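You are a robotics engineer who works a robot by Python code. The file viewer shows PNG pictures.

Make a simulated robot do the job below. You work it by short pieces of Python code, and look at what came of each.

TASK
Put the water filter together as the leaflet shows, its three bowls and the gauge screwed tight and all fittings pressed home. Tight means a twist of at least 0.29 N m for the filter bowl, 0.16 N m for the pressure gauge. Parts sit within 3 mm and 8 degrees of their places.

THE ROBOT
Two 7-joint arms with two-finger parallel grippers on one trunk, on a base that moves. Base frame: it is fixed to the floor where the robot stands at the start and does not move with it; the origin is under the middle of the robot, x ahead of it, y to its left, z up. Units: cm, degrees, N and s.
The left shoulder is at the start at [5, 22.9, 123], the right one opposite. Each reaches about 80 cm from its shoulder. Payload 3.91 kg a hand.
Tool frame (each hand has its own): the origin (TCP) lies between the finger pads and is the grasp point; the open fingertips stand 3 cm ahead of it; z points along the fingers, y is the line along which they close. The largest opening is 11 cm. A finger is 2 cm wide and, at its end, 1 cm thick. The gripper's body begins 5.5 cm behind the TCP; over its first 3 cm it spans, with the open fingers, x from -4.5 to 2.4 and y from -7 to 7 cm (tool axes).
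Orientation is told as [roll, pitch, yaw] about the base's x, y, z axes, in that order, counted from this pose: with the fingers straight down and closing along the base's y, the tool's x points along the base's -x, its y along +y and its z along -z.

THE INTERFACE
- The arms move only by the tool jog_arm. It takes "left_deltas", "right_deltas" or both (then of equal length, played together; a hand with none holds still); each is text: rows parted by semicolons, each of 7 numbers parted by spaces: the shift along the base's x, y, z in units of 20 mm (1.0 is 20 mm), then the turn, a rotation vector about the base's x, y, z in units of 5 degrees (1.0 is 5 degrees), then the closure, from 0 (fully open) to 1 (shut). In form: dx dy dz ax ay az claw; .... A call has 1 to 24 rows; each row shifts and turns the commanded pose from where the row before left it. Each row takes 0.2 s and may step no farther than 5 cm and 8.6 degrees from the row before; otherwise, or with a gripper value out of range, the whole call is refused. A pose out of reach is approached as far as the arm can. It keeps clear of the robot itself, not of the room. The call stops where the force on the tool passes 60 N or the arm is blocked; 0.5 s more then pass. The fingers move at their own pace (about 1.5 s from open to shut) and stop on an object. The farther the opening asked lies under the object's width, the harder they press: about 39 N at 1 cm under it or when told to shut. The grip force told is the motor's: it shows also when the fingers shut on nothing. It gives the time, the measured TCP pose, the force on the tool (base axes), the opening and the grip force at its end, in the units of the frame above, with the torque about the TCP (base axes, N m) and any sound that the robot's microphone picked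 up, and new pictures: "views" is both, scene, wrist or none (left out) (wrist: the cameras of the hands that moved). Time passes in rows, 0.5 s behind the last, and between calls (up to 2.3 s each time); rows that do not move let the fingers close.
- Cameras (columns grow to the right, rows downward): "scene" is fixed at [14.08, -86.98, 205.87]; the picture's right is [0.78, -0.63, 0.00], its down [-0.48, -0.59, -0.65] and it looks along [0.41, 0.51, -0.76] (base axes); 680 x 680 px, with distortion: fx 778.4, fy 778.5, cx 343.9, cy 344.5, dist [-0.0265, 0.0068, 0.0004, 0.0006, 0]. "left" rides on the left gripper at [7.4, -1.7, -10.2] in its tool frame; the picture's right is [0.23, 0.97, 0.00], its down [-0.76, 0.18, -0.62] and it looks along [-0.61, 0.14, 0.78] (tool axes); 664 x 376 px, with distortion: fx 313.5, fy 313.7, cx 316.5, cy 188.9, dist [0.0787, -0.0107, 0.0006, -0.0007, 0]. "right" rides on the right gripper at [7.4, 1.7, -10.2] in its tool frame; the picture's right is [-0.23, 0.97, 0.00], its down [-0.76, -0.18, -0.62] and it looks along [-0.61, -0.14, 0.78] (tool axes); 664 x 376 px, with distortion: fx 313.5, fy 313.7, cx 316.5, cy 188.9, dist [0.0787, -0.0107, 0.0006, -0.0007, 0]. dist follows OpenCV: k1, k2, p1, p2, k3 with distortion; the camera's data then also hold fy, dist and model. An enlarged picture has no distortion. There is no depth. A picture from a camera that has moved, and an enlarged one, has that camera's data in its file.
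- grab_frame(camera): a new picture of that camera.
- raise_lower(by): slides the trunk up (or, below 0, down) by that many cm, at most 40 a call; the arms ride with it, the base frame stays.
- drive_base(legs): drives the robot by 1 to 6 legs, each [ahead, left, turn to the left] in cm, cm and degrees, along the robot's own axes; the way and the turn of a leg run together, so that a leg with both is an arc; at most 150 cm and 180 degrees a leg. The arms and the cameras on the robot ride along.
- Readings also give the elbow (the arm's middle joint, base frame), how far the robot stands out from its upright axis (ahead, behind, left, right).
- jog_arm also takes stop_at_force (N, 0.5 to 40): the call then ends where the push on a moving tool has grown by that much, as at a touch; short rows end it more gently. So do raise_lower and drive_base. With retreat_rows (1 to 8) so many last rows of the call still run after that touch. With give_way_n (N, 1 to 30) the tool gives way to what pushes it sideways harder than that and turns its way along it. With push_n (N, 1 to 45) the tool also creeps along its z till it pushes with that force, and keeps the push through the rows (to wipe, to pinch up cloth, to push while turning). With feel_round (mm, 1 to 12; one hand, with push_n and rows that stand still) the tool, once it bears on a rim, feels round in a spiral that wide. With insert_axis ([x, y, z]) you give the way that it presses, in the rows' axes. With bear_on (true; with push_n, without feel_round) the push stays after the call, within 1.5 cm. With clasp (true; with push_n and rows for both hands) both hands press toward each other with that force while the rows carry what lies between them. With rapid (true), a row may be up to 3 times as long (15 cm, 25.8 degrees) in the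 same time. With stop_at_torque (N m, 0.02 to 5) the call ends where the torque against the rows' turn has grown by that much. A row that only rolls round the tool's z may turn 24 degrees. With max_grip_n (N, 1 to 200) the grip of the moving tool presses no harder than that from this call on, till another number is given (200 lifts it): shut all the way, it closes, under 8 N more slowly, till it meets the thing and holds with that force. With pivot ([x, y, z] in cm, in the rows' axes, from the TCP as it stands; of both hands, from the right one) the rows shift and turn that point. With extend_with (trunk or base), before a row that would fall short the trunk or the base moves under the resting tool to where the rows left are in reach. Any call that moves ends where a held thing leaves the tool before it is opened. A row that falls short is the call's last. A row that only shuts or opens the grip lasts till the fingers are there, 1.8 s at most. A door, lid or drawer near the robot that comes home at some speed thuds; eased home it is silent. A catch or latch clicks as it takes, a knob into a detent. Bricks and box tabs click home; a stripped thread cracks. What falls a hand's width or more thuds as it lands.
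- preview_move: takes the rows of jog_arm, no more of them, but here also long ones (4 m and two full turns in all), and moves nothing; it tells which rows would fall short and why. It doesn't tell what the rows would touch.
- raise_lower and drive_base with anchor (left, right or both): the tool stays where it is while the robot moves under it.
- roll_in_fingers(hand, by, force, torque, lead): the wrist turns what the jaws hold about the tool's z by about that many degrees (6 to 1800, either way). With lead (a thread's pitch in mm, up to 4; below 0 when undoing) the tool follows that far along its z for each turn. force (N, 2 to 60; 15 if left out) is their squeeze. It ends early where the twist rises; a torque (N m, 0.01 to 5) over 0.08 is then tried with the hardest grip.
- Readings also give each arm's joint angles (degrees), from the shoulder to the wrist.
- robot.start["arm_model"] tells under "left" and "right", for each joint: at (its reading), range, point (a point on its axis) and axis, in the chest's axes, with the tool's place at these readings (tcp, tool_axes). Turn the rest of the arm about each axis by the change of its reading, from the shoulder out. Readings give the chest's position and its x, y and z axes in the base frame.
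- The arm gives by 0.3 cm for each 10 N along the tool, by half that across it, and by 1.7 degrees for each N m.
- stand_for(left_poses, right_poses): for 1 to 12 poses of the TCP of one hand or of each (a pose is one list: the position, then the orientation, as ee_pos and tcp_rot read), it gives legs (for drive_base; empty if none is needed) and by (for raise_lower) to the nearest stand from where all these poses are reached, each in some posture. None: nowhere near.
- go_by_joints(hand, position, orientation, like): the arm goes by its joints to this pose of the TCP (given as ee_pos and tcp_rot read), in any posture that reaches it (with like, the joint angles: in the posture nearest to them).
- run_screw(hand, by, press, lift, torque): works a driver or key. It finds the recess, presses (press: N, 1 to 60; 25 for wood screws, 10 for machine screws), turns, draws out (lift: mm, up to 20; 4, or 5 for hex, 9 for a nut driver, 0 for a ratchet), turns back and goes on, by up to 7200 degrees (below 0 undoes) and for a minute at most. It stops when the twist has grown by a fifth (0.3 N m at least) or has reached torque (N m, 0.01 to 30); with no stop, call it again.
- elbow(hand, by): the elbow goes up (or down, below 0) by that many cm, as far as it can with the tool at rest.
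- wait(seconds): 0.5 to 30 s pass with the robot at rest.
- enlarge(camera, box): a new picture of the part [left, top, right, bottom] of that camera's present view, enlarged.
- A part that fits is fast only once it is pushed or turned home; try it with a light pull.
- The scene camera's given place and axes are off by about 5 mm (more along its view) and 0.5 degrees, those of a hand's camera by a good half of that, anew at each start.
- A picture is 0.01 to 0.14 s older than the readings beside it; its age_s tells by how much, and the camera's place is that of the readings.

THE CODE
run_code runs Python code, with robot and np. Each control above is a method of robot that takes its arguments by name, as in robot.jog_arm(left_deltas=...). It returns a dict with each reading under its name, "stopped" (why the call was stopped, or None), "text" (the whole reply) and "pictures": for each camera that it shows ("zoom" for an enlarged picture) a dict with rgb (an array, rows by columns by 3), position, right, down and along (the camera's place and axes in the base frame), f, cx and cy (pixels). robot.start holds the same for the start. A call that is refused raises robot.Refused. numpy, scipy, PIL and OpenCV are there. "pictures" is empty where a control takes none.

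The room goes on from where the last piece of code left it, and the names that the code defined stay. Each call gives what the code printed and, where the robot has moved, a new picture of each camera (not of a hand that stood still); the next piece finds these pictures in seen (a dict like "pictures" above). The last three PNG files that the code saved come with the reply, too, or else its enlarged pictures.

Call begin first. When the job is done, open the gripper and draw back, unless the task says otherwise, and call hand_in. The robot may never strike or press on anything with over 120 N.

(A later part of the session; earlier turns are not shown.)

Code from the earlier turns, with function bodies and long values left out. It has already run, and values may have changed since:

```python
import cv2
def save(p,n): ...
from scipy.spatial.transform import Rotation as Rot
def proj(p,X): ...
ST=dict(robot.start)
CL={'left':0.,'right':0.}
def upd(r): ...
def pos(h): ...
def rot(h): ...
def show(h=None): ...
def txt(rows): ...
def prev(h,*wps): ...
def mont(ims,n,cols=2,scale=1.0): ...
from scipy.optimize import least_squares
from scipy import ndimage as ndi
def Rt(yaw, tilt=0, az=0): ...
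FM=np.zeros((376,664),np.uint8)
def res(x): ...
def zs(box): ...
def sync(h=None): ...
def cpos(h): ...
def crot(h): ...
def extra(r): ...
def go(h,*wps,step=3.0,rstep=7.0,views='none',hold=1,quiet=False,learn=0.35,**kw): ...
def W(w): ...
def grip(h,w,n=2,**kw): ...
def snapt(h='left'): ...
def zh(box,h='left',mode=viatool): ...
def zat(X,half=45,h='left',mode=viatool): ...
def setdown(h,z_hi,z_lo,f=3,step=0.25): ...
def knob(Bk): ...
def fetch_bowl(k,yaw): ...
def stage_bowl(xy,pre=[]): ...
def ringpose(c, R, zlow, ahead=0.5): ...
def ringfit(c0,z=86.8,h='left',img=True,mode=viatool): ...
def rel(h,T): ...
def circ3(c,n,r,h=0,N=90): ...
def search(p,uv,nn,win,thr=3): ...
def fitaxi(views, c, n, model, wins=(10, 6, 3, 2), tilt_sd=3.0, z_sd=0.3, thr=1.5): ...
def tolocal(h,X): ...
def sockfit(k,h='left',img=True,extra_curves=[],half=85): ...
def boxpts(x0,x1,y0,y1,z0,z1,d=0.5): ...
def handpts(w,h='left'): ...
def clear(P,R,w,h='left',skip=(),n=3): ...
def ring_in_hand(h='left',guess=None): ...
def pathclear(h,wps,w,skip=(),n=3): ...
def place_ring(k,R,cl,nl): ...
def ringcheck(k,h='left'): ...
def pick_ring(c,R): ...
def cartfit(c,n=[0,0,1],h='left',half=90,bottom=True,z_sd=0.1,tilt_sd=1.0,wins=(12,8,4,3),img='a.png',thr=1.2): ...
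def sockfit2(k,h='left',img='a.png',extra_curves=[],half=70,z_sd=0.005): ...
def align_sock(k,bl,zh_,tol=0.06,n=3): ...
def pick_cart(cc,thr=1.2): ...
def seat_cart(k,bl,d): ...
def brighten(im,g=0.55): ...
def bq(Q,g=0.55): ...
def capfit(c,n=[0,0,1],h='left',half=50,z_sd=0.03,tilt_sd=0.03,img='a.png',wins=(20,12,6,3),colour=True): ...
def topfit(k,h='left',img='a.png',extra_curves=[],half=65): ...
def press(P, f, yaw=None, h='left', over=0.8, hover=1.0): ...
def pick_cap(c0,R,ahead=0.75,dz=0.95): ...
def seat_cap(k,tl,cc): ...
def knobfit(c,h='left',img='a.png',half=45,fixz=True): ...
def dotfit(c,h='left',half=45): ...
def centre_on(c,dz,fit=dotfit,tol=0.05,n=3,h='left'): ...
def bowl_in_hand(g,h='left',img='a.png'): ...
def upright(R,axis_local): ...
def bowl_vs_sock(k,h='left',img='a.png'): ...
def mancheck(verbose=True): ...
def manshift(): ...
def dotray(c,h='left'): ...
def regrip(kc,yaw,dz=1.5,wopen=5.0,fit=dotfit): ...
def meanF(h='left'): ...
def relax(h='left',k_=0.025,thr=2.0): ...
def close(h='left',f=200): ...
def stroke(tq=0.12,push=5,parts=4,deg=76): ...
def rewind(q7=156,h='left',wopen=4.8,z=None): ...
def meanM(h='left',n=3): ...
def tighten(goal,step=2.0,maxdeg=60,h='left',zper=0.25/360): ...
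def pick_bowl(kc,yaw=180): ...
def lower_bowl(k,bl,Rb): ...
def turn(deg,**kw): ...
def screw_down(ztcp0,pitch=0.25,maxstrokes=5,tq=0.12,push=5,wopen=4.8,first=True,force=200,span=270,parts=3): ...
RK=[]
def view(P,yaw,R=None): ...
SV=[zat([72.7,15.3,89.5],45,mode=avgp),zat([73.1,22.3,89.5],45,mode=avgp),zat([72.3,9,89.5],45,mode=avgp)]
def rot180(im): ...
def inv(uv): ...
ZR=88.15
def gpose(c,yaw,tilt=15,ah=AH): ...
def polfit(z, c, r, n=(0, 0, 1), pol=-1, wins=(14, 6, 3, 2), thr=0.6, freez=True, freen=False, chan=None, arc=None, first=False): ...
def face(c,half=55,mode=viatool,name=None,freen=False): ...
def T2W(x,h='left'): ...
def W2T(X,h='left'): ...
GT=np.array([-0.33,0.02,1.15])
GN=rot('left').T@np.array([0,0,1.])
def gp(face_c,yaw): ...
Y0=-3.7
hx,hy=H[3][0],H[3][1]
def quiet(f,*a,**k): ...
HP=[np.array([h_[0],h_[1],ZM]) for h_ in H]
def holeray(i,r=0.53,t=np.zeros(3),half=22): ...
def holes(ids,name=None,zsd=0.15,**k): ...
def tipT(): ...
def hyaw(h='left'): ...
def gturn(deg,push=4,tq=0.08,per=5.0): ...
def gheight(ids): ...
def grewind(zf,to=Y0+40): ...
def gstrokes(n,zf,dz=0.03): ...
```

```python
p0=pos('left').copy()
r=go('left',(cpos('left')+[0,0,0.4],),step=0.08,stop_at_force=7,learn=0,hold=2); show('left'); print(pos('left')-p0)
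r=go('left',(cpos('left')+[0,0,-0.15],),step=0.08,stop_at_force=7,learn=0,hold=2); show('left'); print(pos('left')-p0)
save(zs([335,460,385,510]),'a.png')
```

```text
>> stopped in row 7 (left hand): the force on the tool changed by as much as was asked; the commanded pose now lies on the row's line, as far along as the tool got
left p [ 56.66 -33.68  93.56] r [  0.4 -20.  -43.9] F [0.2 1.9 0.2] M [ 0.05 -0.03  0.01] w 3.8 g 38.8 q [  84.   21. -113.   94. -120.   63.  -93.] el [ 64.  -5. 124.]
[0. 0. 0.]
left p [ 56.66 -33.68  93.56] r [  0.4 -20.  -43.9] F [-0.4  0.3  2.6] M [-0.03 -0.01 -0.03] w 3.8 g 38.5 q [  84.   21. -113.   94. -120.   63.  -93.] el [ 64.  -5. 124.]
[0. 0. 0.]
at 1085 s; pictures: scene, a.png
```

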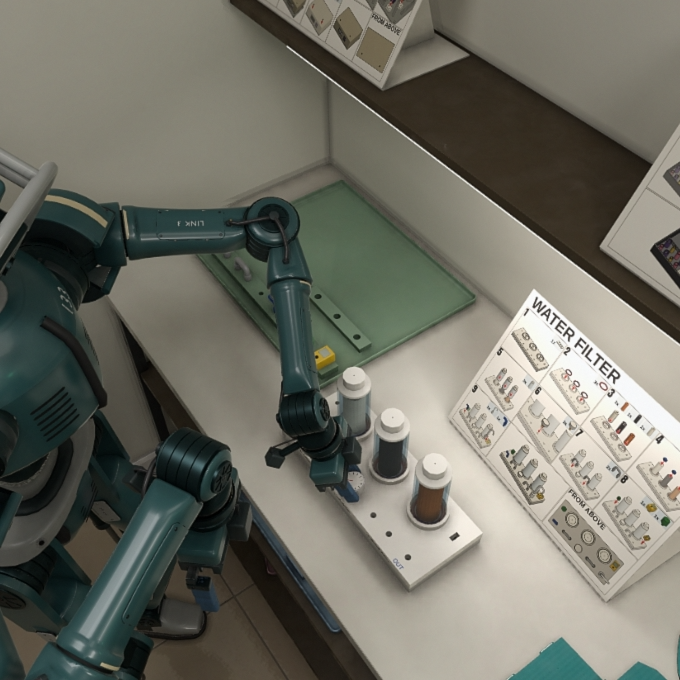

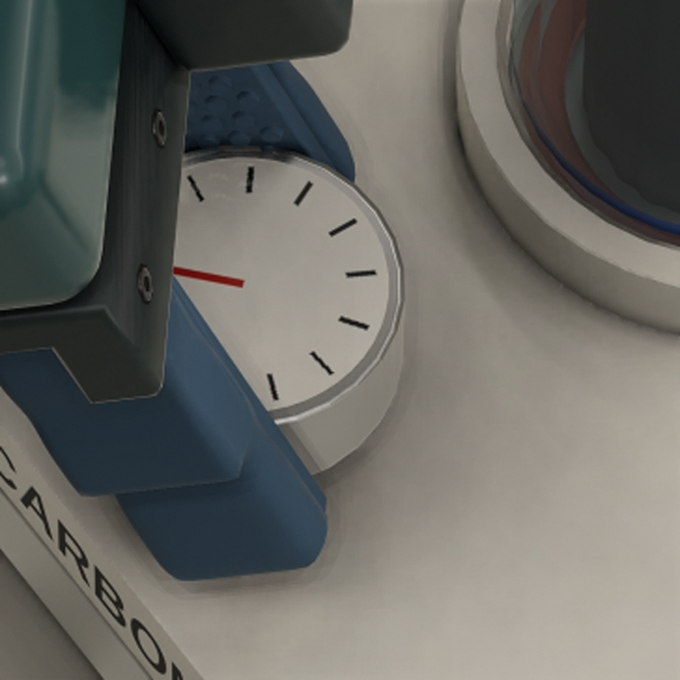

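```python
r=gstrokes(4,2.92,dz=0.02); save(snapt(),'a.png')
```

```text
regrip F [0.13, -0.23, 0.05] w 3.9 face [0.06 0.08 2.9 ]
a 739 yaw 16.2 face [0.09 0.06 2.78] F [1.16 0.39 4.84] Mz 0.040 w 3.9 
a 758 yaw -3.3 face [0.18 0.02 2.77] F [ 2.36 -1.91  3.6 ] Mz -0.027 w 3.9 
a 778 yaw -23.3 face [0.05 0.06 3.  ] F [ 2.13 -2.01  4.31] Mz 0.008 w 3.9 
a 799 yaw -43.7 face [ 0.07 -0.13  2.78] F [ 1.58 -1.55  5.16] Mz 0.021 w 3.9 
  face rel. hole [ 0.01 -0.02  3.02] in tool [-0.29  0.02  0.99]
  relaxed [ 1.24 -1.84  0.03] -> [0.52, -0.72, 0.13]
  regrip F [0.52, -0.72, 0.13] w 3.82 face [-0.01 -0.    2.74]
a 818 yaw 16.6 face [-0.1   0.07  2.77] F [1.46 0.04 4.8 ] Mz 0.003 w 3.82 
a 839 yaw -3.6 face [0.04 0.02 2.83] F [ 1.74 -0.2   4.99] Mz 0.041 w 3.82 
a 859 yaw -23.5 face [0.06 0.07 2.82] F [ 2.87 -1.71  4.17] Mz 0.054 w 3.82 
a 878 yaw -43.5 face [ 0.09 -0.11  2.93] F [ 2.12 -2.19  4.58] Mz 0.002 w 3.82 
  face rel. hole [-0.46  0.28  3.34] in tool [ 0.05 -0.07  0.54]
  regrip F [0.1, 0.0, -0.15] w 3.85 face [-0.05 -0.01  2.77]
a 898 yaw 16.5 face [-0.06 -0.02  2.79] F [1.14 0.53 4.44] Mz -0.001 w 3.85 
a 918 yaw -3.5 face [0.01 0.02 2.74] F [0.91 0.85 5.16] Mz 0.044 w 3.85 
a 938 yaw -23.7 face [ 0.06 -0.11  2.68] F [0.75 0.21 4.04] Mz 0.017 w 3.85 
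a 958 yaw -43.5 face [-0.    0.04  2.74] F [ 1.2  -1.    3.82] Mz 0.080 w 3.85 
  face rel. hole [-0.12  0.07  2.95] in tool [-0.26 -0.01  0.97]
  regrip F [0.71, 1.58, 0.31] w 3.81 face [ 0.09 -0.01  2.66]
a 978 yaw 16.4 face [0.01 0.02 2.75] F [1.74 2.23 4.33] Mz 0.029 w 3.81 
a 998 yaw -3.7 face [0.12 0.03 2.74] F [1.01 2.14 4.39] Mz 0.025 w 3.81 
a 1018 yaw -23.6 face [ 0.06 -0.05  2.74] F [1.91 2.56 4.04] Mz 0.048 w 3.81 
a 1038 yaw -44.0 face [-0.02  0.08  2.72] F [1.72 0.36 3.61] Mz 0.010 w 3.81 
  face rel. hole [-0.04 -0.02  2.84] in tool [-0.25 -0.01  1.07]
at 1132 s; pictures: scene, a.png
```

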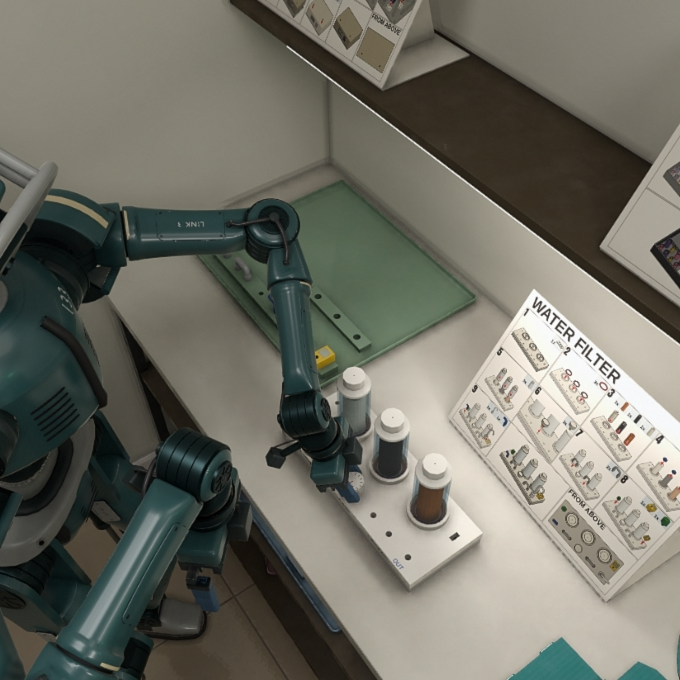

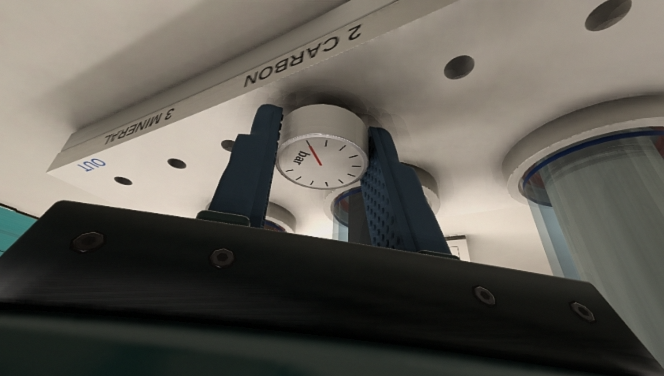

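```python
done=False
for s in range(2):
    grewind(2.8)
    for i in range(8):
        r=gturn(10,per=2.0,tq=0.08)
        if r['stopped'] or ST['left_moment'][2]>0.11: done=True; break
    if done: break
print(done, meanM('left',4)); show('left'); save(snapt(),'a.png')
```

```text
regrip F [-1.34, 1.47, 0.26] w 3.84 face [-0.    0.06  2.86]
a 1048 yaw 26.6 face [ 0.1  -0.01  2.8 ] F [-1.52  2.81  4.38] Mz 0.028 w 3.84 
a 1059 yaw 16.3 face [0.08 0.18 2.71] F [-1.51  2.8   4.11] Mz 0.058 w 3.84 
a 1068 yaw 6.6 face [-0.02  0.07  2.77] F [-0.56  2.08  3.26] Mz 0.045 w 3.84 
a 1078 yaw -3.5 face [-0.02  0.06  2.86] F [1.33 2.79 4.57] Mz 0.010 w 3.84 
a 1088 yaw -13.5 face [0.08 0.01 2.79] F [0.82 2.31 4.3 ] Mz 0.023 w 3.84 
a 1099 yaw -23.6 face [0.04 0.1  2.88] F [0.72 0.8  4.07] Mz 0.063 w 3.84 
a 1108 yaw -33.6 face [0.01 0.   2.84] F [0.07 0.29 3.48] Mz -0.012 w 3.84 
a 1118 yaw -43.4 face [0.04 0.01 2.9 ] F [-0.33  0.37  3.3 ] Mz 0.060 w 3.84 
  regrip F [-0.61, 0.72, -0.18] w 3.84 face [ 0.02 -0.02  2.68]
a 1128 yaw 26.2 face [-0.02  0.    2.65] F [-0.89  2.51  3.66] Mz 0.011 w 3.84 
a 1138 yaw 16.3 face [0.03 0.03 2.62] F [-0.18  0.4   3.28] Mz 0.017 w 3.84 
a 1148 yaw 6.0 face [-0.02  0.04  2.58] F [ 0.73 -0.4   3.48] Mz 0.063 w 3.84 
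a 1158 yaw -3.9 face [ 0.12 -0.03  2.56] F [ 0.23 -0.12  4.07] Mz 0.031 w 3.84 
a 1168 yaw -13.8 face [ 0.04 -0.01  2.66] F [ 0.6  -0.18  3.6 ] Mz 0.030 w 3.84 
a 1178 yaw -23.9 face [0.04 0.03 2.58] F [ 1.15 -0.09  4.24] Mz 0.038 w 3.84 
a 1188 yaw -34.0 face [ 0.02 -0.04  2.68] F [0.64 0.01 4.21] Mz 0.038 w 3.84 
a 1198 yaw -43.8 face [ 0.02 -0.11  2.64] F [-0.11  0.24  3.27] Mz 0.069 w 3.84 
False [0.04 0.   0.04]
left p [ 56.66 -33.85  93.26] r [  0.2 -20.2 -43.9] F [0.1 0.4 4.7] M [ 0.02 -0.02  0.  ] w 3.84 g 39.2 q [  83.   21. -112.   94. -121.   64.  -94.] el [ 64.  -5. 123.]
at 1171 s; pictures: scene, a.png
```

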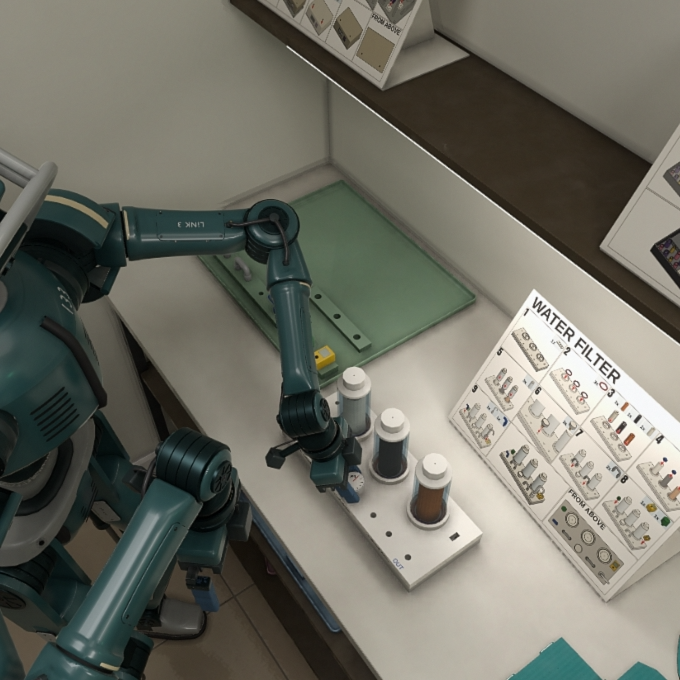

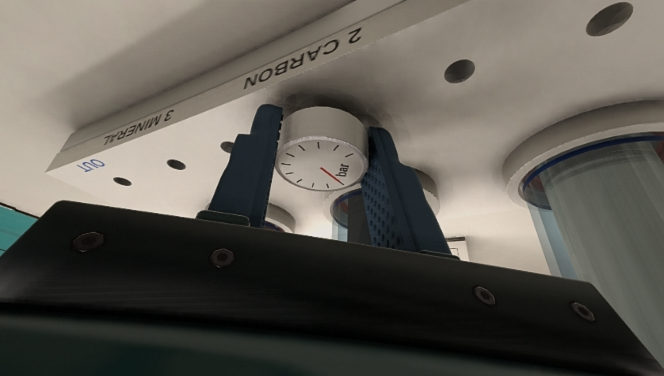

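```python
c,t=gheight([1,2,5,6])
done=False
for s in range(2):
    grewind(2.78)
    for i in range(8):
        r=gturn(10,per=2.0,tq=0.08)
        if r['stopped'] or ST['left_moment'][2]>0.11: done=True; break
    if done: break
print(done, meanM('left',4)); show('left'); save(snapt(),'a.png')
```

```text
face rel. hole [-0.02 -0.01  2.78] in tool [-0.32  0.01  1.01]
  regrip F [0.23, -0.3, -0.08] w 3.83 face [-0.06  0.07  2.65]
a 1208 yaw 26.4 face [-0.06  0.06  2.69] F [0.24 0.5  3.98] Mz 0.028 w 3.83 
a 1218 yaw 16.2 face [-0.01 -0.15  2.84] F [ 0.85 -0.31  3.94] Mz 0.024 w 3.83 
a 1228 yaw 6.4 face [-0.03  0.08  2.85] F [ 1.2  -0.07  3.97] Mz 0.032 w 3.83 
a 1238 yaw -3.7 face [ 0.03 -0.01  2.78] F [1.7  0.38 4.81] Mz 0.017 w 3.83 
a 1248 yaw -13.6 face [ 0.08 -0.08  2.78] F [0.83 0.17 3.93] Mz 0.008 w 3.83 
a 1258 yaw -23.9 face [0.01 0.02 2.69] F [1.04 0.41 4.78] Mz 0.055 w 3.83 
a 1268 yaw -33.6 face [0.08 0.06 2.7 ] F [ 0.63 -0.26  3.3 ] Mz 0.009 w 3.83 
a 1278 yaw -43.8 face [-0.01  0.03  2.76] F [ 0.49 -0.01  3.46] Mz -0.002 w 3.83 
  regrip F [-0.99, 1.43, 0.13] w 3.85 face [-0.08 -0.    2.58]
a 1288 yaw 26.4 face [-0.07 -0.05  2.68] F [-1.08  2.5   3.9 ] Mz 0.061 w 3.85 
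a 1298 yaw 16.3 face [-0.04 -0.01  2.6 ] F [-1.51  2.84  4.28] Mz 0.028 w 3.85 
a 1308 yaw 6.3 face [-0.04 -0.05  2.59] F [-0.86  2.74  4.18] Mz 0.020 w 3.85 
a 1318 yaw -3.7 face [0.   0.06 2.58] F [-0.43  4.59  4.56] Mz 0.048 w 3.85 
a 1328 yaw -13.6 face [0.03 0.08 2.63] F [-0.92  4.83  3.85] Mz 0.068 w 3.85 
a 1339 yaw -23.8 face [-0.14 -0.01  2.61] F [-0.94  5.19  3.72] Mz 0.049 w 3.85 
a 1348 yaw -33.6 face [-0.05  0.05  2.64] F [-0.56  4.49  4.45] Mz 0.025 w 3.85 
a 1359 yaw -43.9 face [-0.1   0.13  2.66] F [-0.3   4.26  3.71] Mz 0.019 w 3.85 
False [-0.01  0.04  0.04]
left p [ 56.55 -33.61  93.29] r [  0.  -19.9 -43.9] F [-0.8  4.1  5. ] M [-0.01  0.05  0.04] w 3.85 g 38.7 q [  83.   22. -111.   94. -120.   64.  -94.] el [ 64.  -5. 123.]
at 1211 s; pictures: scene, a.png
```

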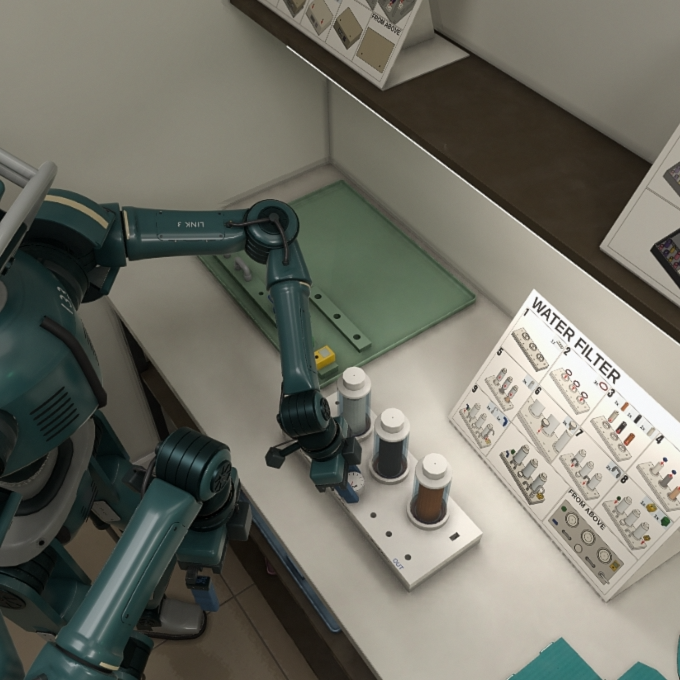

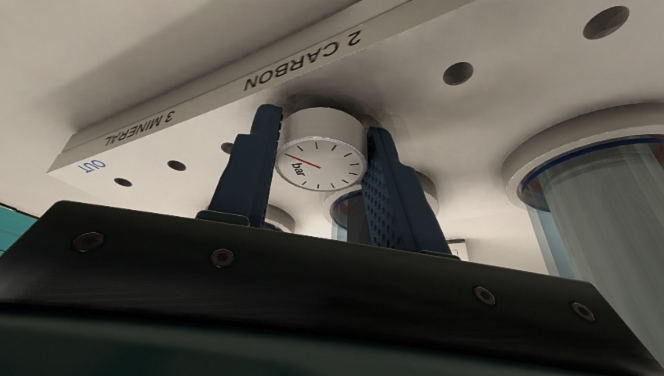

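```python
c,t=gheight([1,2,5,6])
z=zs([335,460,385,510]); save(z,'a.png')
print(proj(z,[HP[3]+[0,0,2.9],HP[3]+[0,0,2.7],HP[3]+[0,0,2.5]]))
```

```text
face rel. hole [ 0.01 -0.01  2.69] in tool [-0.4   0.03  1.14]
[[243.13 289.32]
 [243.06 297.73]
 [242.99 306.13]]
at 1211 s; pictures: a.png
```

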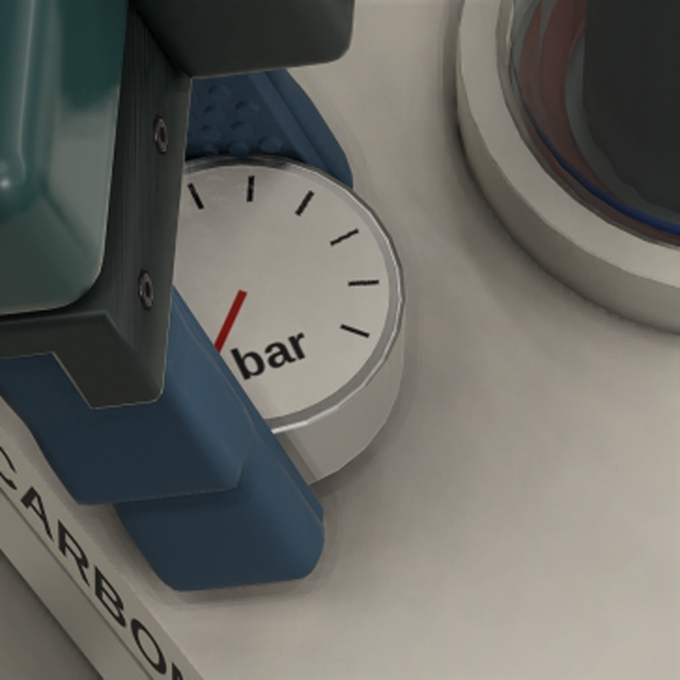

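```python
done=False
for s in range(2):
    grewind(2.74)
    for i in range(8):
        r=gturn(10,per=2.0,tq=0.08)
        if r['stopped'] or ST['left_moment'][2]>0.11: done=True; break
    if done: break
print(done, meanM('left',4)); show('left'); save(zs([335,460,385,510]),'a.png')
```

```text
relaxed [-1.4   2.57  0.16] -> [-1.77, 1.73, 0.36]
  regrip F [-1.77, 1.73, 0.36] w 3.81 face [-0.08  0.03  2.57]
a 1369 yaw 26.6 face [-0.01  0.09  2.84] F [-2.1   2.69  4.12] Mz 0.026 w 3.81 
a 1379 yaw 16.6 face [-0.09 -0.05  2.78] F [-2.3   3.53  4.08] Mz 0.011 w 3.81 
a 1388 yaw 6.8 face [-0.09 -0.05  2.78] F [-2.28  3.01  4.1 ] Mz 0.027 w 3.81 
a 1398 yaw -3.2 face [0.03 0.03 2.83] F [-2.43  3.21  3.34] Mz 0.048 w 3.81 
a 1408 yaw -13.3 face [0.08 0.11 2.66] F [-2.04  3.32  3.97] Mz 0.040 w 3.81 
a 1418 yaw -22.7 face [-0.04  0.02  2.77] F [-0.96  4.81  4.38] Mz 0.071 w 3.81 
a 1426 yaw -31.3 face [-0.   -0.03  2.71] F [-0.96  4.81  4.38] Mz -0.126 w 3.81 stopped in row 5 (left hand): the torque grew by the amount asked; the commanded pose is now the measured one
True [-0.01  0.01 -0.09]
left p [ 56.55 -33.89  93.33] r [  0.2 -20.2 -31.4] F [-0.8  0.6 -0.4] M [ 0.03 -0.01 -0.06] w 3.81 g 38.5 q [  82.   19. -110.   92. -121.   69.  -82.] el [ 64.  -6. 123.]
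at 1232 s; pictures: scene, left, a.png
```

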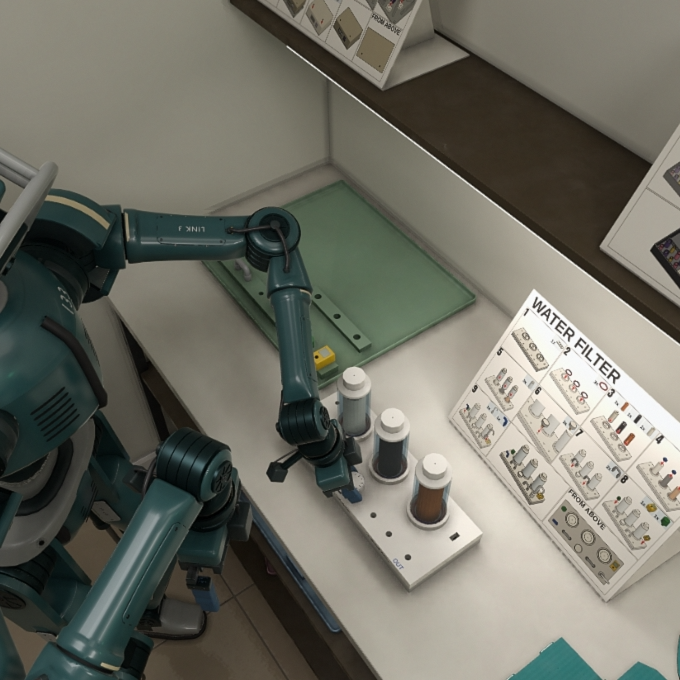

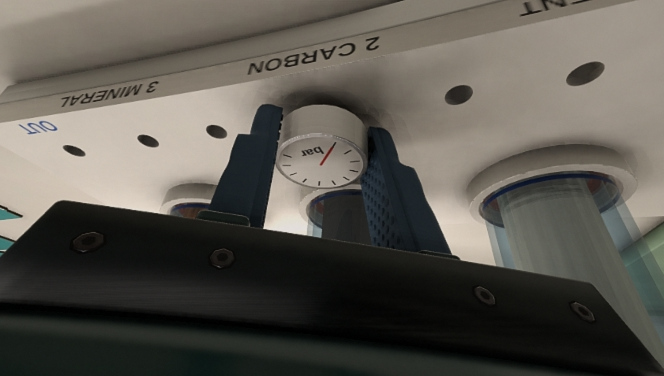

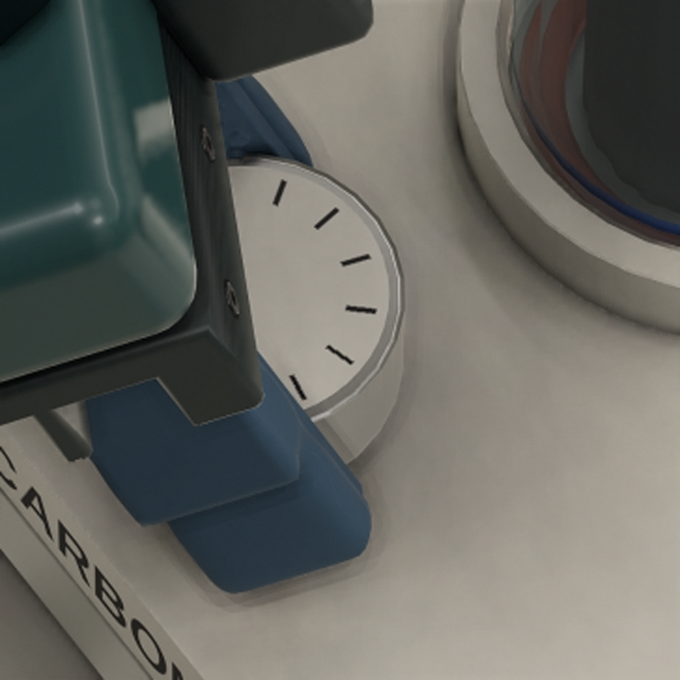

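```python
grewind(2.74,to=Y0+20)
print('zero',meanM('left',6))
def gtighten(goal,step=2.0,maxdeg=50):
    y0=hyaw(); tot=0
    while tot<maxdeg:
        piv=rot('left')@(GT-0.8*GN)
        r=upd(robot.jog_arm(left_deltas=txt([[0,0,0,0,0,-step/2/5,CL['left']]]*2+[[0]*6+[CL['left']]]*2),pivot=[float(x) for x in piv])); sync('left'); tot+=step
        M=meanM('left',4); F=np.array(ST['left_mean force']); Mz=M[2]-np.cross(rot('left')@GT/100,F)[2]
        print('cmd %.1f turned %.1f Mz %.3f'%(tot,y0-hyaw(),Mz),'F',F,'w',ST['left_width'],extra(r))
        if Mz>=goal or r['stopped']: break
    return Mz
gtighten(0.215,maxdeg=40); save(snapt(),'a.png')
```

```text
regrip F [0.03, -0.47, -0.19] w 3.85 face [-0.12 -0.03  2.51]
zero [ 0.01  0.01 -0.01]
cmd 2.0 turned 1.6 Mz 0.209 F [-0.1  -0.62 -0.32] w 3.85 
cmd 4.0 turned 3.7 Mz 0.229 F [-1.29 -2.68 -0.05] w 3.85
at 1244 s; pictures: scene, left, a.png
```

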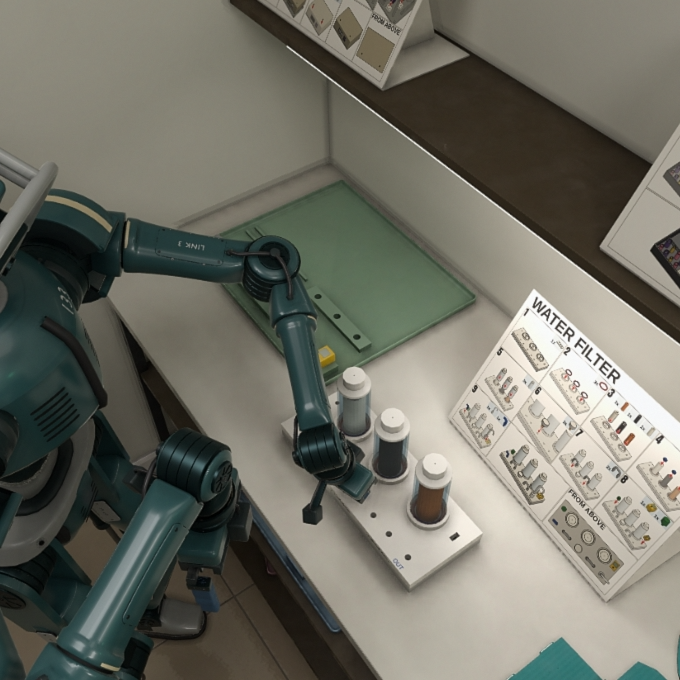

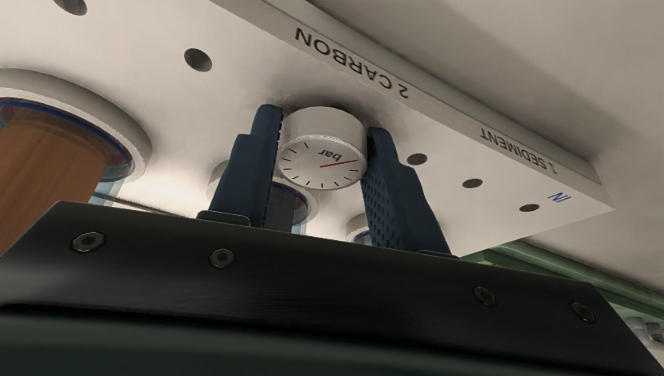

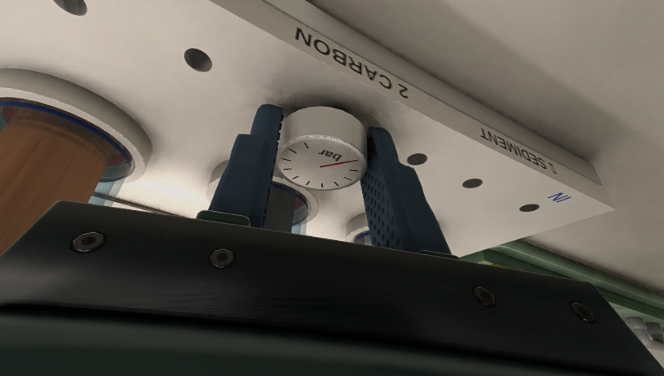

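```python
M=meanM('left',8); print(M, ST['left_mean force'])
grip('left',5.2,n=3); sync('left'); print('open',meanM('left',5))
r=go('left',(cpos('left')-5*rot('left')[:,2],),step=1.0,stop_at_force=5); 
c,t=None,None
t=holes([0,1,2,4]); c=face(HP[3]+[0,0,2.68],name='a.png'); print(c-HP[3]-t)
r=go('left',([hx-3,hy+2,112],Rt(Y0+15,15,Y0+15),W(8)),step=2.0); show('left')
save(zs([270,360,490,590]),'b.png')
```

```text
[ 0.03 -0.02  0.21] [-1.1, -2.66, -0.04]
open [-0.    0.01 -0.01]
manifold offset [-0.05  0.03  0.01] res [0.014, 0.004, 0.005, 0.019]
polfit [ 56.71 -34.28  92.92] lean [0. 0.] n 87 mad 0.3
[-0.4  -0.1   3.25]
left p [ 54.31 -32.29 112.09] r [ -0.2 -15.1  11.6] F [-1.3  0.6  0.5] M [ 0.01  0.01 -0.02] w 8.03 g 0.1 q [ 94.  18. -90.  94. -97. 101. -48.] el [ 64.  -7. 130.]
at 1256 s; pictures: scene, left, a.png, b.png
```

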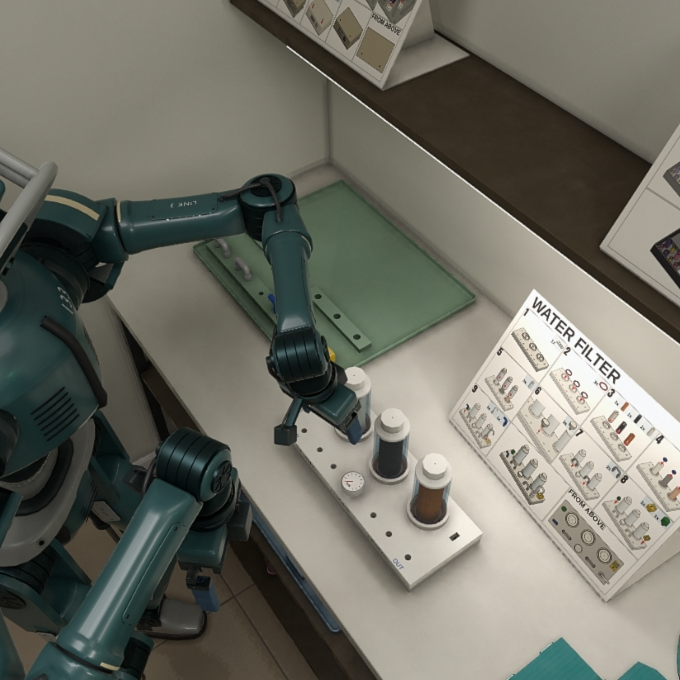

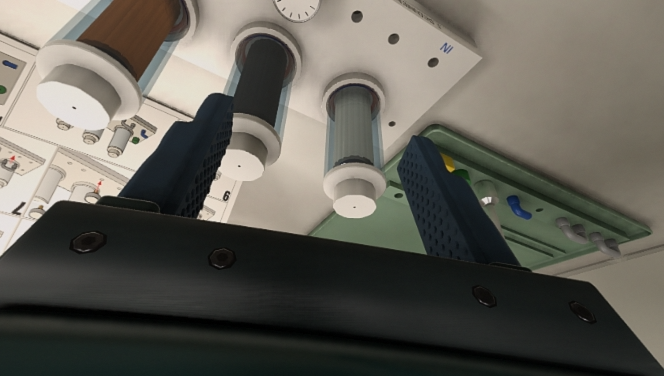

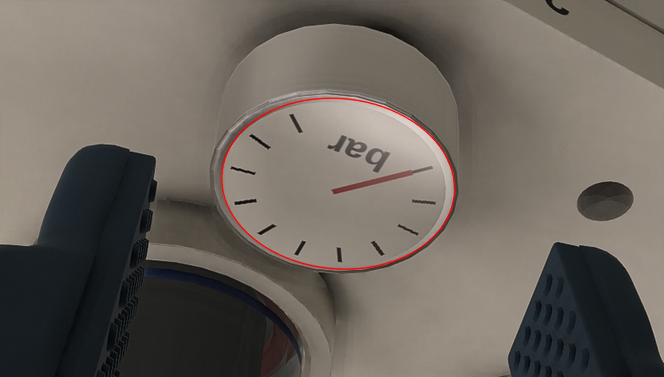

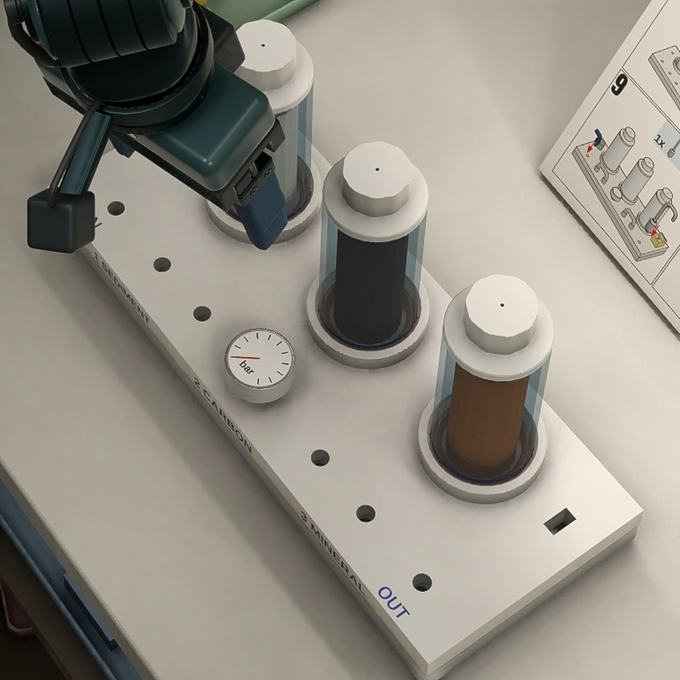

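```python
def Rz(a): return Rot.from_euler('z',a,degrees=True).as_matrix()
def cyl(p0,p1,r,n=8):
    p0=np.array(p0,float);p1=np.array(p1,float);T=(p1-p0)/np.linalg.norm(p1-p0)
    return [(p0+(p1-p0)*s,T,r) for s in np.linspace(0,1,n)]
def arc(c,R_,a0,a1,r,n=8):
    # in the part's y-z plane
    out=[]
    for a in np.radians(np.linspace(a0,a1,n)): out.append((np.array(c)+R_*np.array([0,np.cos(a),np.sin(a)]),np.array([0,-np.sin(a),np.cos(a)]),r))
    return out
def sil(model,P,R,p):
    # outline points (world) with outward normals of a model {'tubes':[(X,T,r)], 'rims':[(c,r,side)]} seen from the picture p
    o=np.array(p['position']); Xs=[];Ns=[]
    for X,T,r in model['tubes']:
        Xw=P+R@X; n=np.cross(R@T,Xw-o); n/=np.linalg.norm(n)
        for s in (1,-1): Xs.append(Xw+s*r*n); Ns.append(s*n)
    for c,r,side in model.get('rims',[]):
        cw=P+R@np.array(c,float); up=R[:,2]; d=o-cw; d-=up*(d@up); d/=np.linalg.norm(d); e=np.cross(up,d)
        A={'near':np.linspace(-70,70,15),'far':np.linspace(110,250,15),'all':np.linspace(0,348,30)}[side]
        for a in np.radians(A): n=np.cos(a)*d+np.sin(a)*e; Xs.append(cw+r*n); Ns.append(n)
    for a,b,n in model.get('edges',[]):
        for s in np.linspace(0.12,0.88,10): Xs.append(P+R@(np.array(a)+(np.array(b)-np.array(a))*s)); Ns.append(R@np.array(n,float))
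    return np.array(Xs),np.array(Ns)
def dots(p,X,sc=1,col=(255,0,0),im=None):
    if im is None: im=cv2.resize(p['rgb'],None,fx=sc,fy=sc,interpolation=cv2.INTER_CUBIC)
    for u in (proj(p,X)+0.5)*sc-0.5:
        if np.all(abs(u)<5000): cv2.circle(im,(int(round(u[0]*16)),int(round(u[1]*16))),20,col,-1,cv2.LINE_AA,4)
    return im
def Umodel(rc=0.75,hc=1.2,rt=0.58,ht=3.4,rb=1.1,hs=2.1):
    t=[]
    for s in (1,-1):
        t+=cyl([0,s*hs,0.15],[0,s*hs,hc-0.1],rc,6)+cyl([0,s*hs,hc+0.5],[0,s*hs,ht-rb],rt,4)
    t+=arc([0,hs-rb,ht-rb],rb,10,80,rt,6)+arc([0,-hs+rb,ht-rb],rb,100,170,rt,6)+cyl([0,-hs+rb,ht],[0,hs-rb,ht],rt,10)
    return {'tubes':t,'rims':[([0,hs,0],rc,'near'),([0,-hs,0],rc,'near')]}
RM=Rz(-3.69)
U1=np.array([72.7+0.064*7.1,15.4+7.1,ZR])
X,N=sil(Umodel(),U1,RM,SV[1]); mont([rot180(dots(SV[1],X,2))],'a.png',1)
```

```text
at 1256 s; pictures: a.png
```

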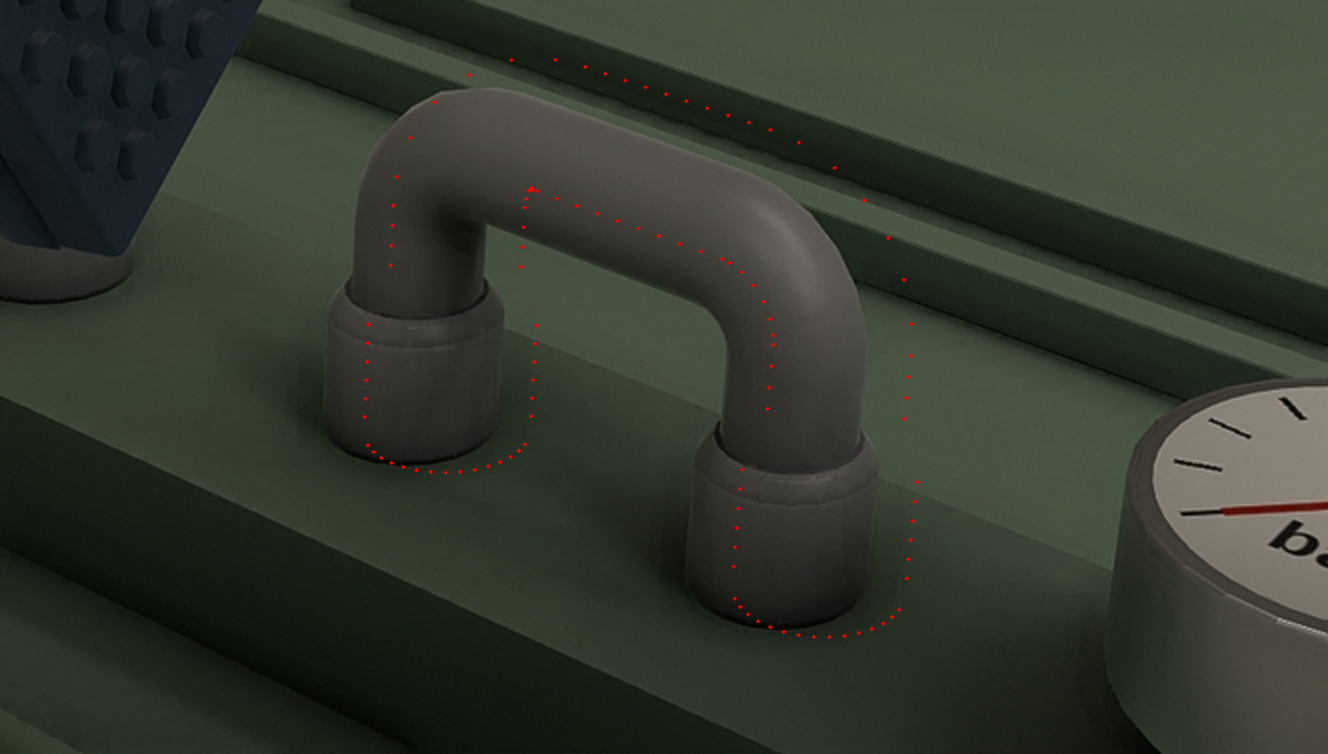

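```python
def edgesearch(p,uv,nn,win,thr):
    if '_g' not in p: p['_g']=ndi.gaussian_filter(p['rgb'].astype(float),(0.8,0.8,0))
    g=p['_g']; s=np.arange(-win,win+.01,0.25); hh,ww=g.shape[:2]; out=np.full(uv.shape,np.nan)
    for i,u in enumerate(uv):
        if not(win<u[0]<ww-win-1 and win<u[1]<hh-win-1): continue
        if p.get('mask') is not None and not p['mask'][int(u[1]),int(u[0])]: continue
        Q=u+s[:,None]*nn[i]; pr=np.stack([ndi.map_coordinates(g[...,k],[Q[:,1],Q[:,0]],order=1) for k in range(3)],1)
        d=np.gradient(pr,0.25,axis=0); ch=d-d.mean(1,keepdims=True)
        m=ndi.gaussian_filter1d(np.sqrt((d.mean(1)**2)+4*(ch**2).mean(1)),2); j=int(np.argmax(m*(1-0.3*(s/win)**2)))
        if m[j]>thr and 0<j<len(s)-1: out[i]=Q[j]
    return out
def fitmodel(views,mk,P,R,shape=None,sd=(1,1,0.3,5,0.01,0.01),shape_sd=0.3,wins=(0.3,0.15,0.08,0.04),thr=0.6,name=None,sc=1,verbose=True,flip=True):
    # mk(**shape) gives the model; wins in cm
    shape=dict(shape or {}); keys=list(shape); P0=np.array(P,float); R0_=R; x=np.zeros(6+len(keys)); SD=np.r_[sd,[shape_sd]*len(keys)]
    def st(x): return P0+x[:3],Rot.from_rotvec([x[4],x[5],x[3]],degrees=True).as_matrix()@R0_,mk(**{k:shape[k]+x[6+i] for i,k in enumerate(keys)})
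    for w in wins:
        Pp,Rr,m=st(x); E=[]
        for p in views:
            X,N=sil(m,Pp,Rr,p); uv=proj(p,X); nn=proj(p,X+0.01*N)-uv; nn/=np.linalg.norm(nn,axis=1)[:,None]
            s_=p['f']/np.linalg.norm(Pp-p['position']); e=edgesearch(p,uv,nn,max(1.5,w*s_),thr); ok=~np.isnan(e[:,0]); E.append((p,ok,e[ok],nn[ok],s_))
        def res(x):
            Pp,Rr,m=st(x); return np.concatenate([((proj(p,sil(m,Pp,Rr,p)[0])[ok]-e)*nn).sum(1)/s_ for p,ok,e,nn,s_ in E])/0.02
        s=least_squares(lambda x:np.r_[res(x),x/SD*3],x,loss='cauchy',f_scale=max(1.0,w/0.06),x_scale=np.minimum(SD,1),diff_step=None); x=s.x
    rr=res(x)*0.02; Pp,Rr,m=st(x); e=Rot.from_matrix(Rr).as_euler('xyz',degrees=True)
    if verbose: print('fit',np.round(Pp,2),'rpy',np.round(e,1),{k:round(float(shape[k]+x[6+i]),2) for i,k in enumerate(keys)},'n',len(rr),'mad',round(float(np.median(abs(rr))),3))
    if name: mont([(rot180 if flip else (lambda a:a))(dots(p,sil(m,Pp,Rr,p)[0],sc)) for p in views],name,2 if len(views)>1 else 1)
    return Pp,Rr
P_,R_=fitmodel([SV[1]],Umodel,U1+[0.05,0.35,0],RM,shape=dict(rc=0.78,rt=0.58,ht=3.15,rb=1.1),sd=(1,1,0.01,0.01,0.01,0.01),name='a.png',sc=2)
for p in RK[:8]: p['mask']=FM
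print(FM.dtype,FM.mean())
```

```text
fit [73.08 22.88 88.15] rpy [-0.  -0.  -3.7] {'rc': 0.79, 'rt': 0.63, 'ht': 3.04, 'rb': 1.16} n 109 mad 0.008
uint8 0.4622572737759549
at 1256 s; pictures: a.png
```

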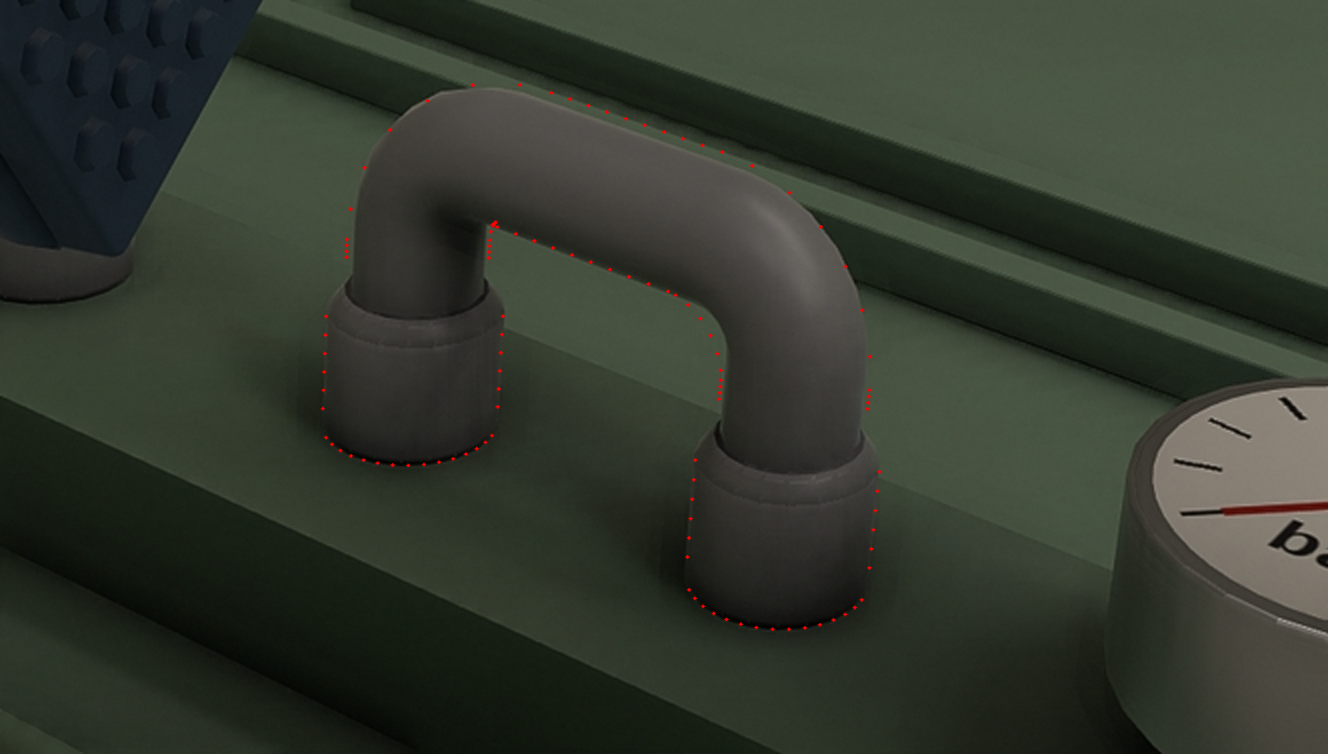

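```python
def UM(**k):
    d=dict(rc=0.79,rt=0.58,ht=3.0,rb=1.1); d.update(k); return Umodel(**d)
U1,_=fitmodel([SV[1]],UM,[73.08,22.88,ZR],RM,shape=dict(ht=3.0,rb=1.1),sd=(1,1,0.01,0.01,0.01,0.01),wins=(0.06,0.04))
for p in RK[:8]: p['mask']=None
U1b,_=fitmodel([RK[1],RK[3],RK[4],RK[5]],UM,U1,RM,sd=(1,1,0.2,2,0.01,0.01),wins=(0.3,0.15,0.1))
U2,_=fitmodel([RK[1],RK[3],RK[4]],UM,U1+[0.52,8.1,0],RM,sd=(1,1,0.2,2,0.01,0.01),wins=(0.4,0.3,0.15,0.1),name='a.png',flip=False)
UT=12
def upose(Uc,yaw=Y0,tilt=UT,low=0.3):
    # the fingers' low corner 'low' above the collars' foot; the collars' line crosses the pad's middle 0.4 above the tip
    R=Rt(yaw,tilt,yaw); ztip=low+np.sin(np.radians(tilt)); return np.array(Uc)+[0,0,ztip+0.4]-(3-0.4/np.cos(np.radians(tilt)))*R[:,2],R
for Uc in (U1,U2):
    P,R=upose(Uc); print(P,prev('left',([60,-5,112],crot('left')),([69,22,108],R),(P+[0,0,6],R),(P,R)))
for i,j in ((1,2),(4,5)):
    P,R=upose((HP[i]+HP[j])/2); print(clear(P,R,6.6),prev('left',(P+[0,0,15],R),(P,R)))
```

```text
fit [73.09 22.88 88.15] rpy [ 0.   0.  -3.7] {'ht': 2.99, 'rb': 0.94} n 110 mad 0.009
fit [73.12 22.88 88.16] rpy [ 0.  -0.  -3.3] {} n 450 mad 0.035
fit [73.68 31.52 88.28] rpy [ 0.  -0.  -4.4] {} n 335 mad 0.041
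[72.55 22.91 91.59] left hand would fall short: row 2 (row 2: joint 4 at its end (1 is at the shoulder); short by 24.7 cm and 13.0 degrees; another posture of the arm reaches the last pose; with extend_with the robot looks for a place from which the rows are in reach)
[73.14 31.55 91.72] left hand would fall short: row 2 (row 2: joint 4 at its end (1 is at the shoulder); short by 24.7 cm and 13.0 degrees; another posture of the arm reaches the last pose; with extend_with the robot looks for a place from which the rows are in reach)
[(2.2, 'body', 'c0'), (2.3, 'body', 'c1'), (2.8, 'housing', 'c0')] every row is in reach
[(2.2, 'body', 'c2'), (2.3, 'body', 'c1'), (2.8, 'housing', 'c2')] every row is in reach
at 1256 s; pictures: scene, a.png
```

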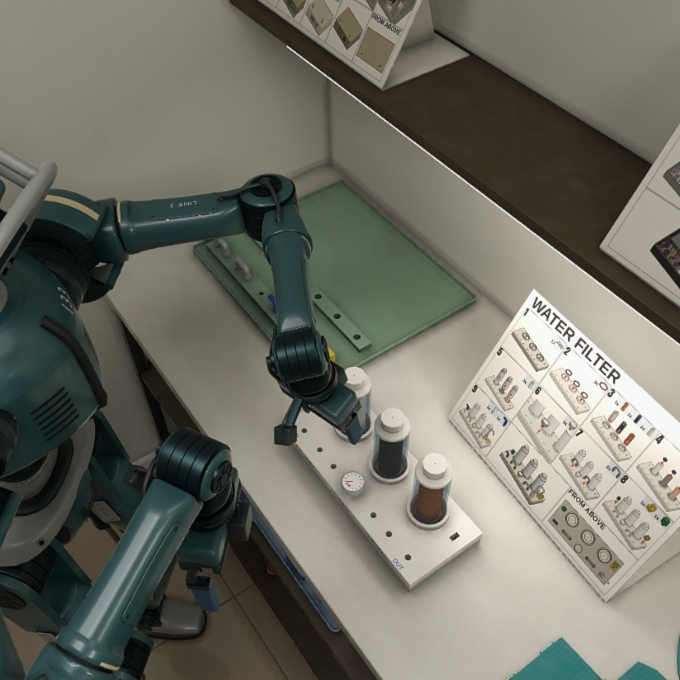

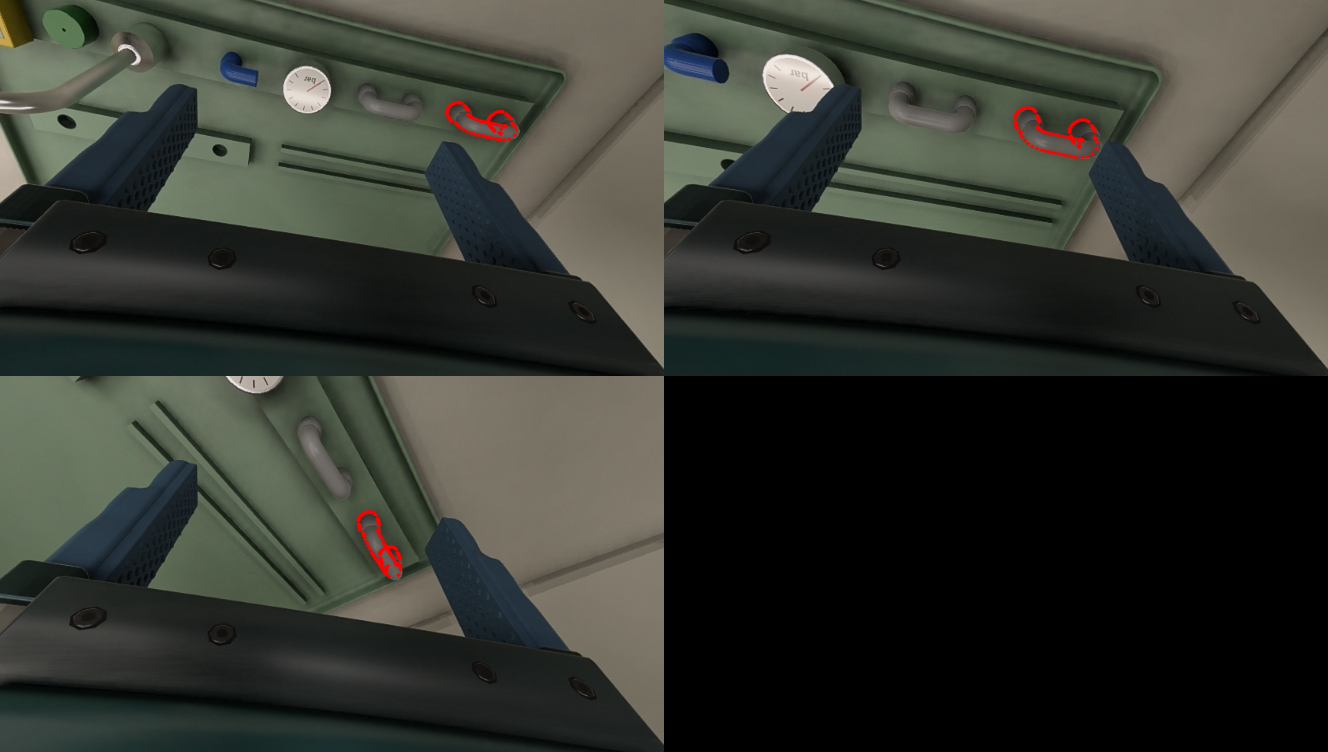

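```python
def UM(**k):
    d=dict(rc=0.79,rt=0.58,ht=3.0,rb=0.95); d.update(k); return Umodel(**d)
U1=np.array([73.11,22.88,ZR]); U2=np.array([73.66,31.5,ZR])
P,R=upose(U1)
wps=[([60,-22,112],Rt(10,10,10)),([67,-8,111],Rt(10,10,10)),([72,6,110],Rt(10,10,10)),([72.5,18,107],R),(P+[0,0,7],R)]
print(prev('left',*wps,(P,R),(P+[0,0,7],R),(upose(U2)[0]+[0,0,7],R),upose(U2))); print(pathclear('left',wps,8))
```

```text
every row is in reach
[(3.9, 'finger', 'c0', (62, -18, 112)), (4.1, 'finger', 'tap', (72, 10, 109)), (5.0, 'finger', 'spout', (71, 4, 110))]
at 1256 s; pictures: scene
```

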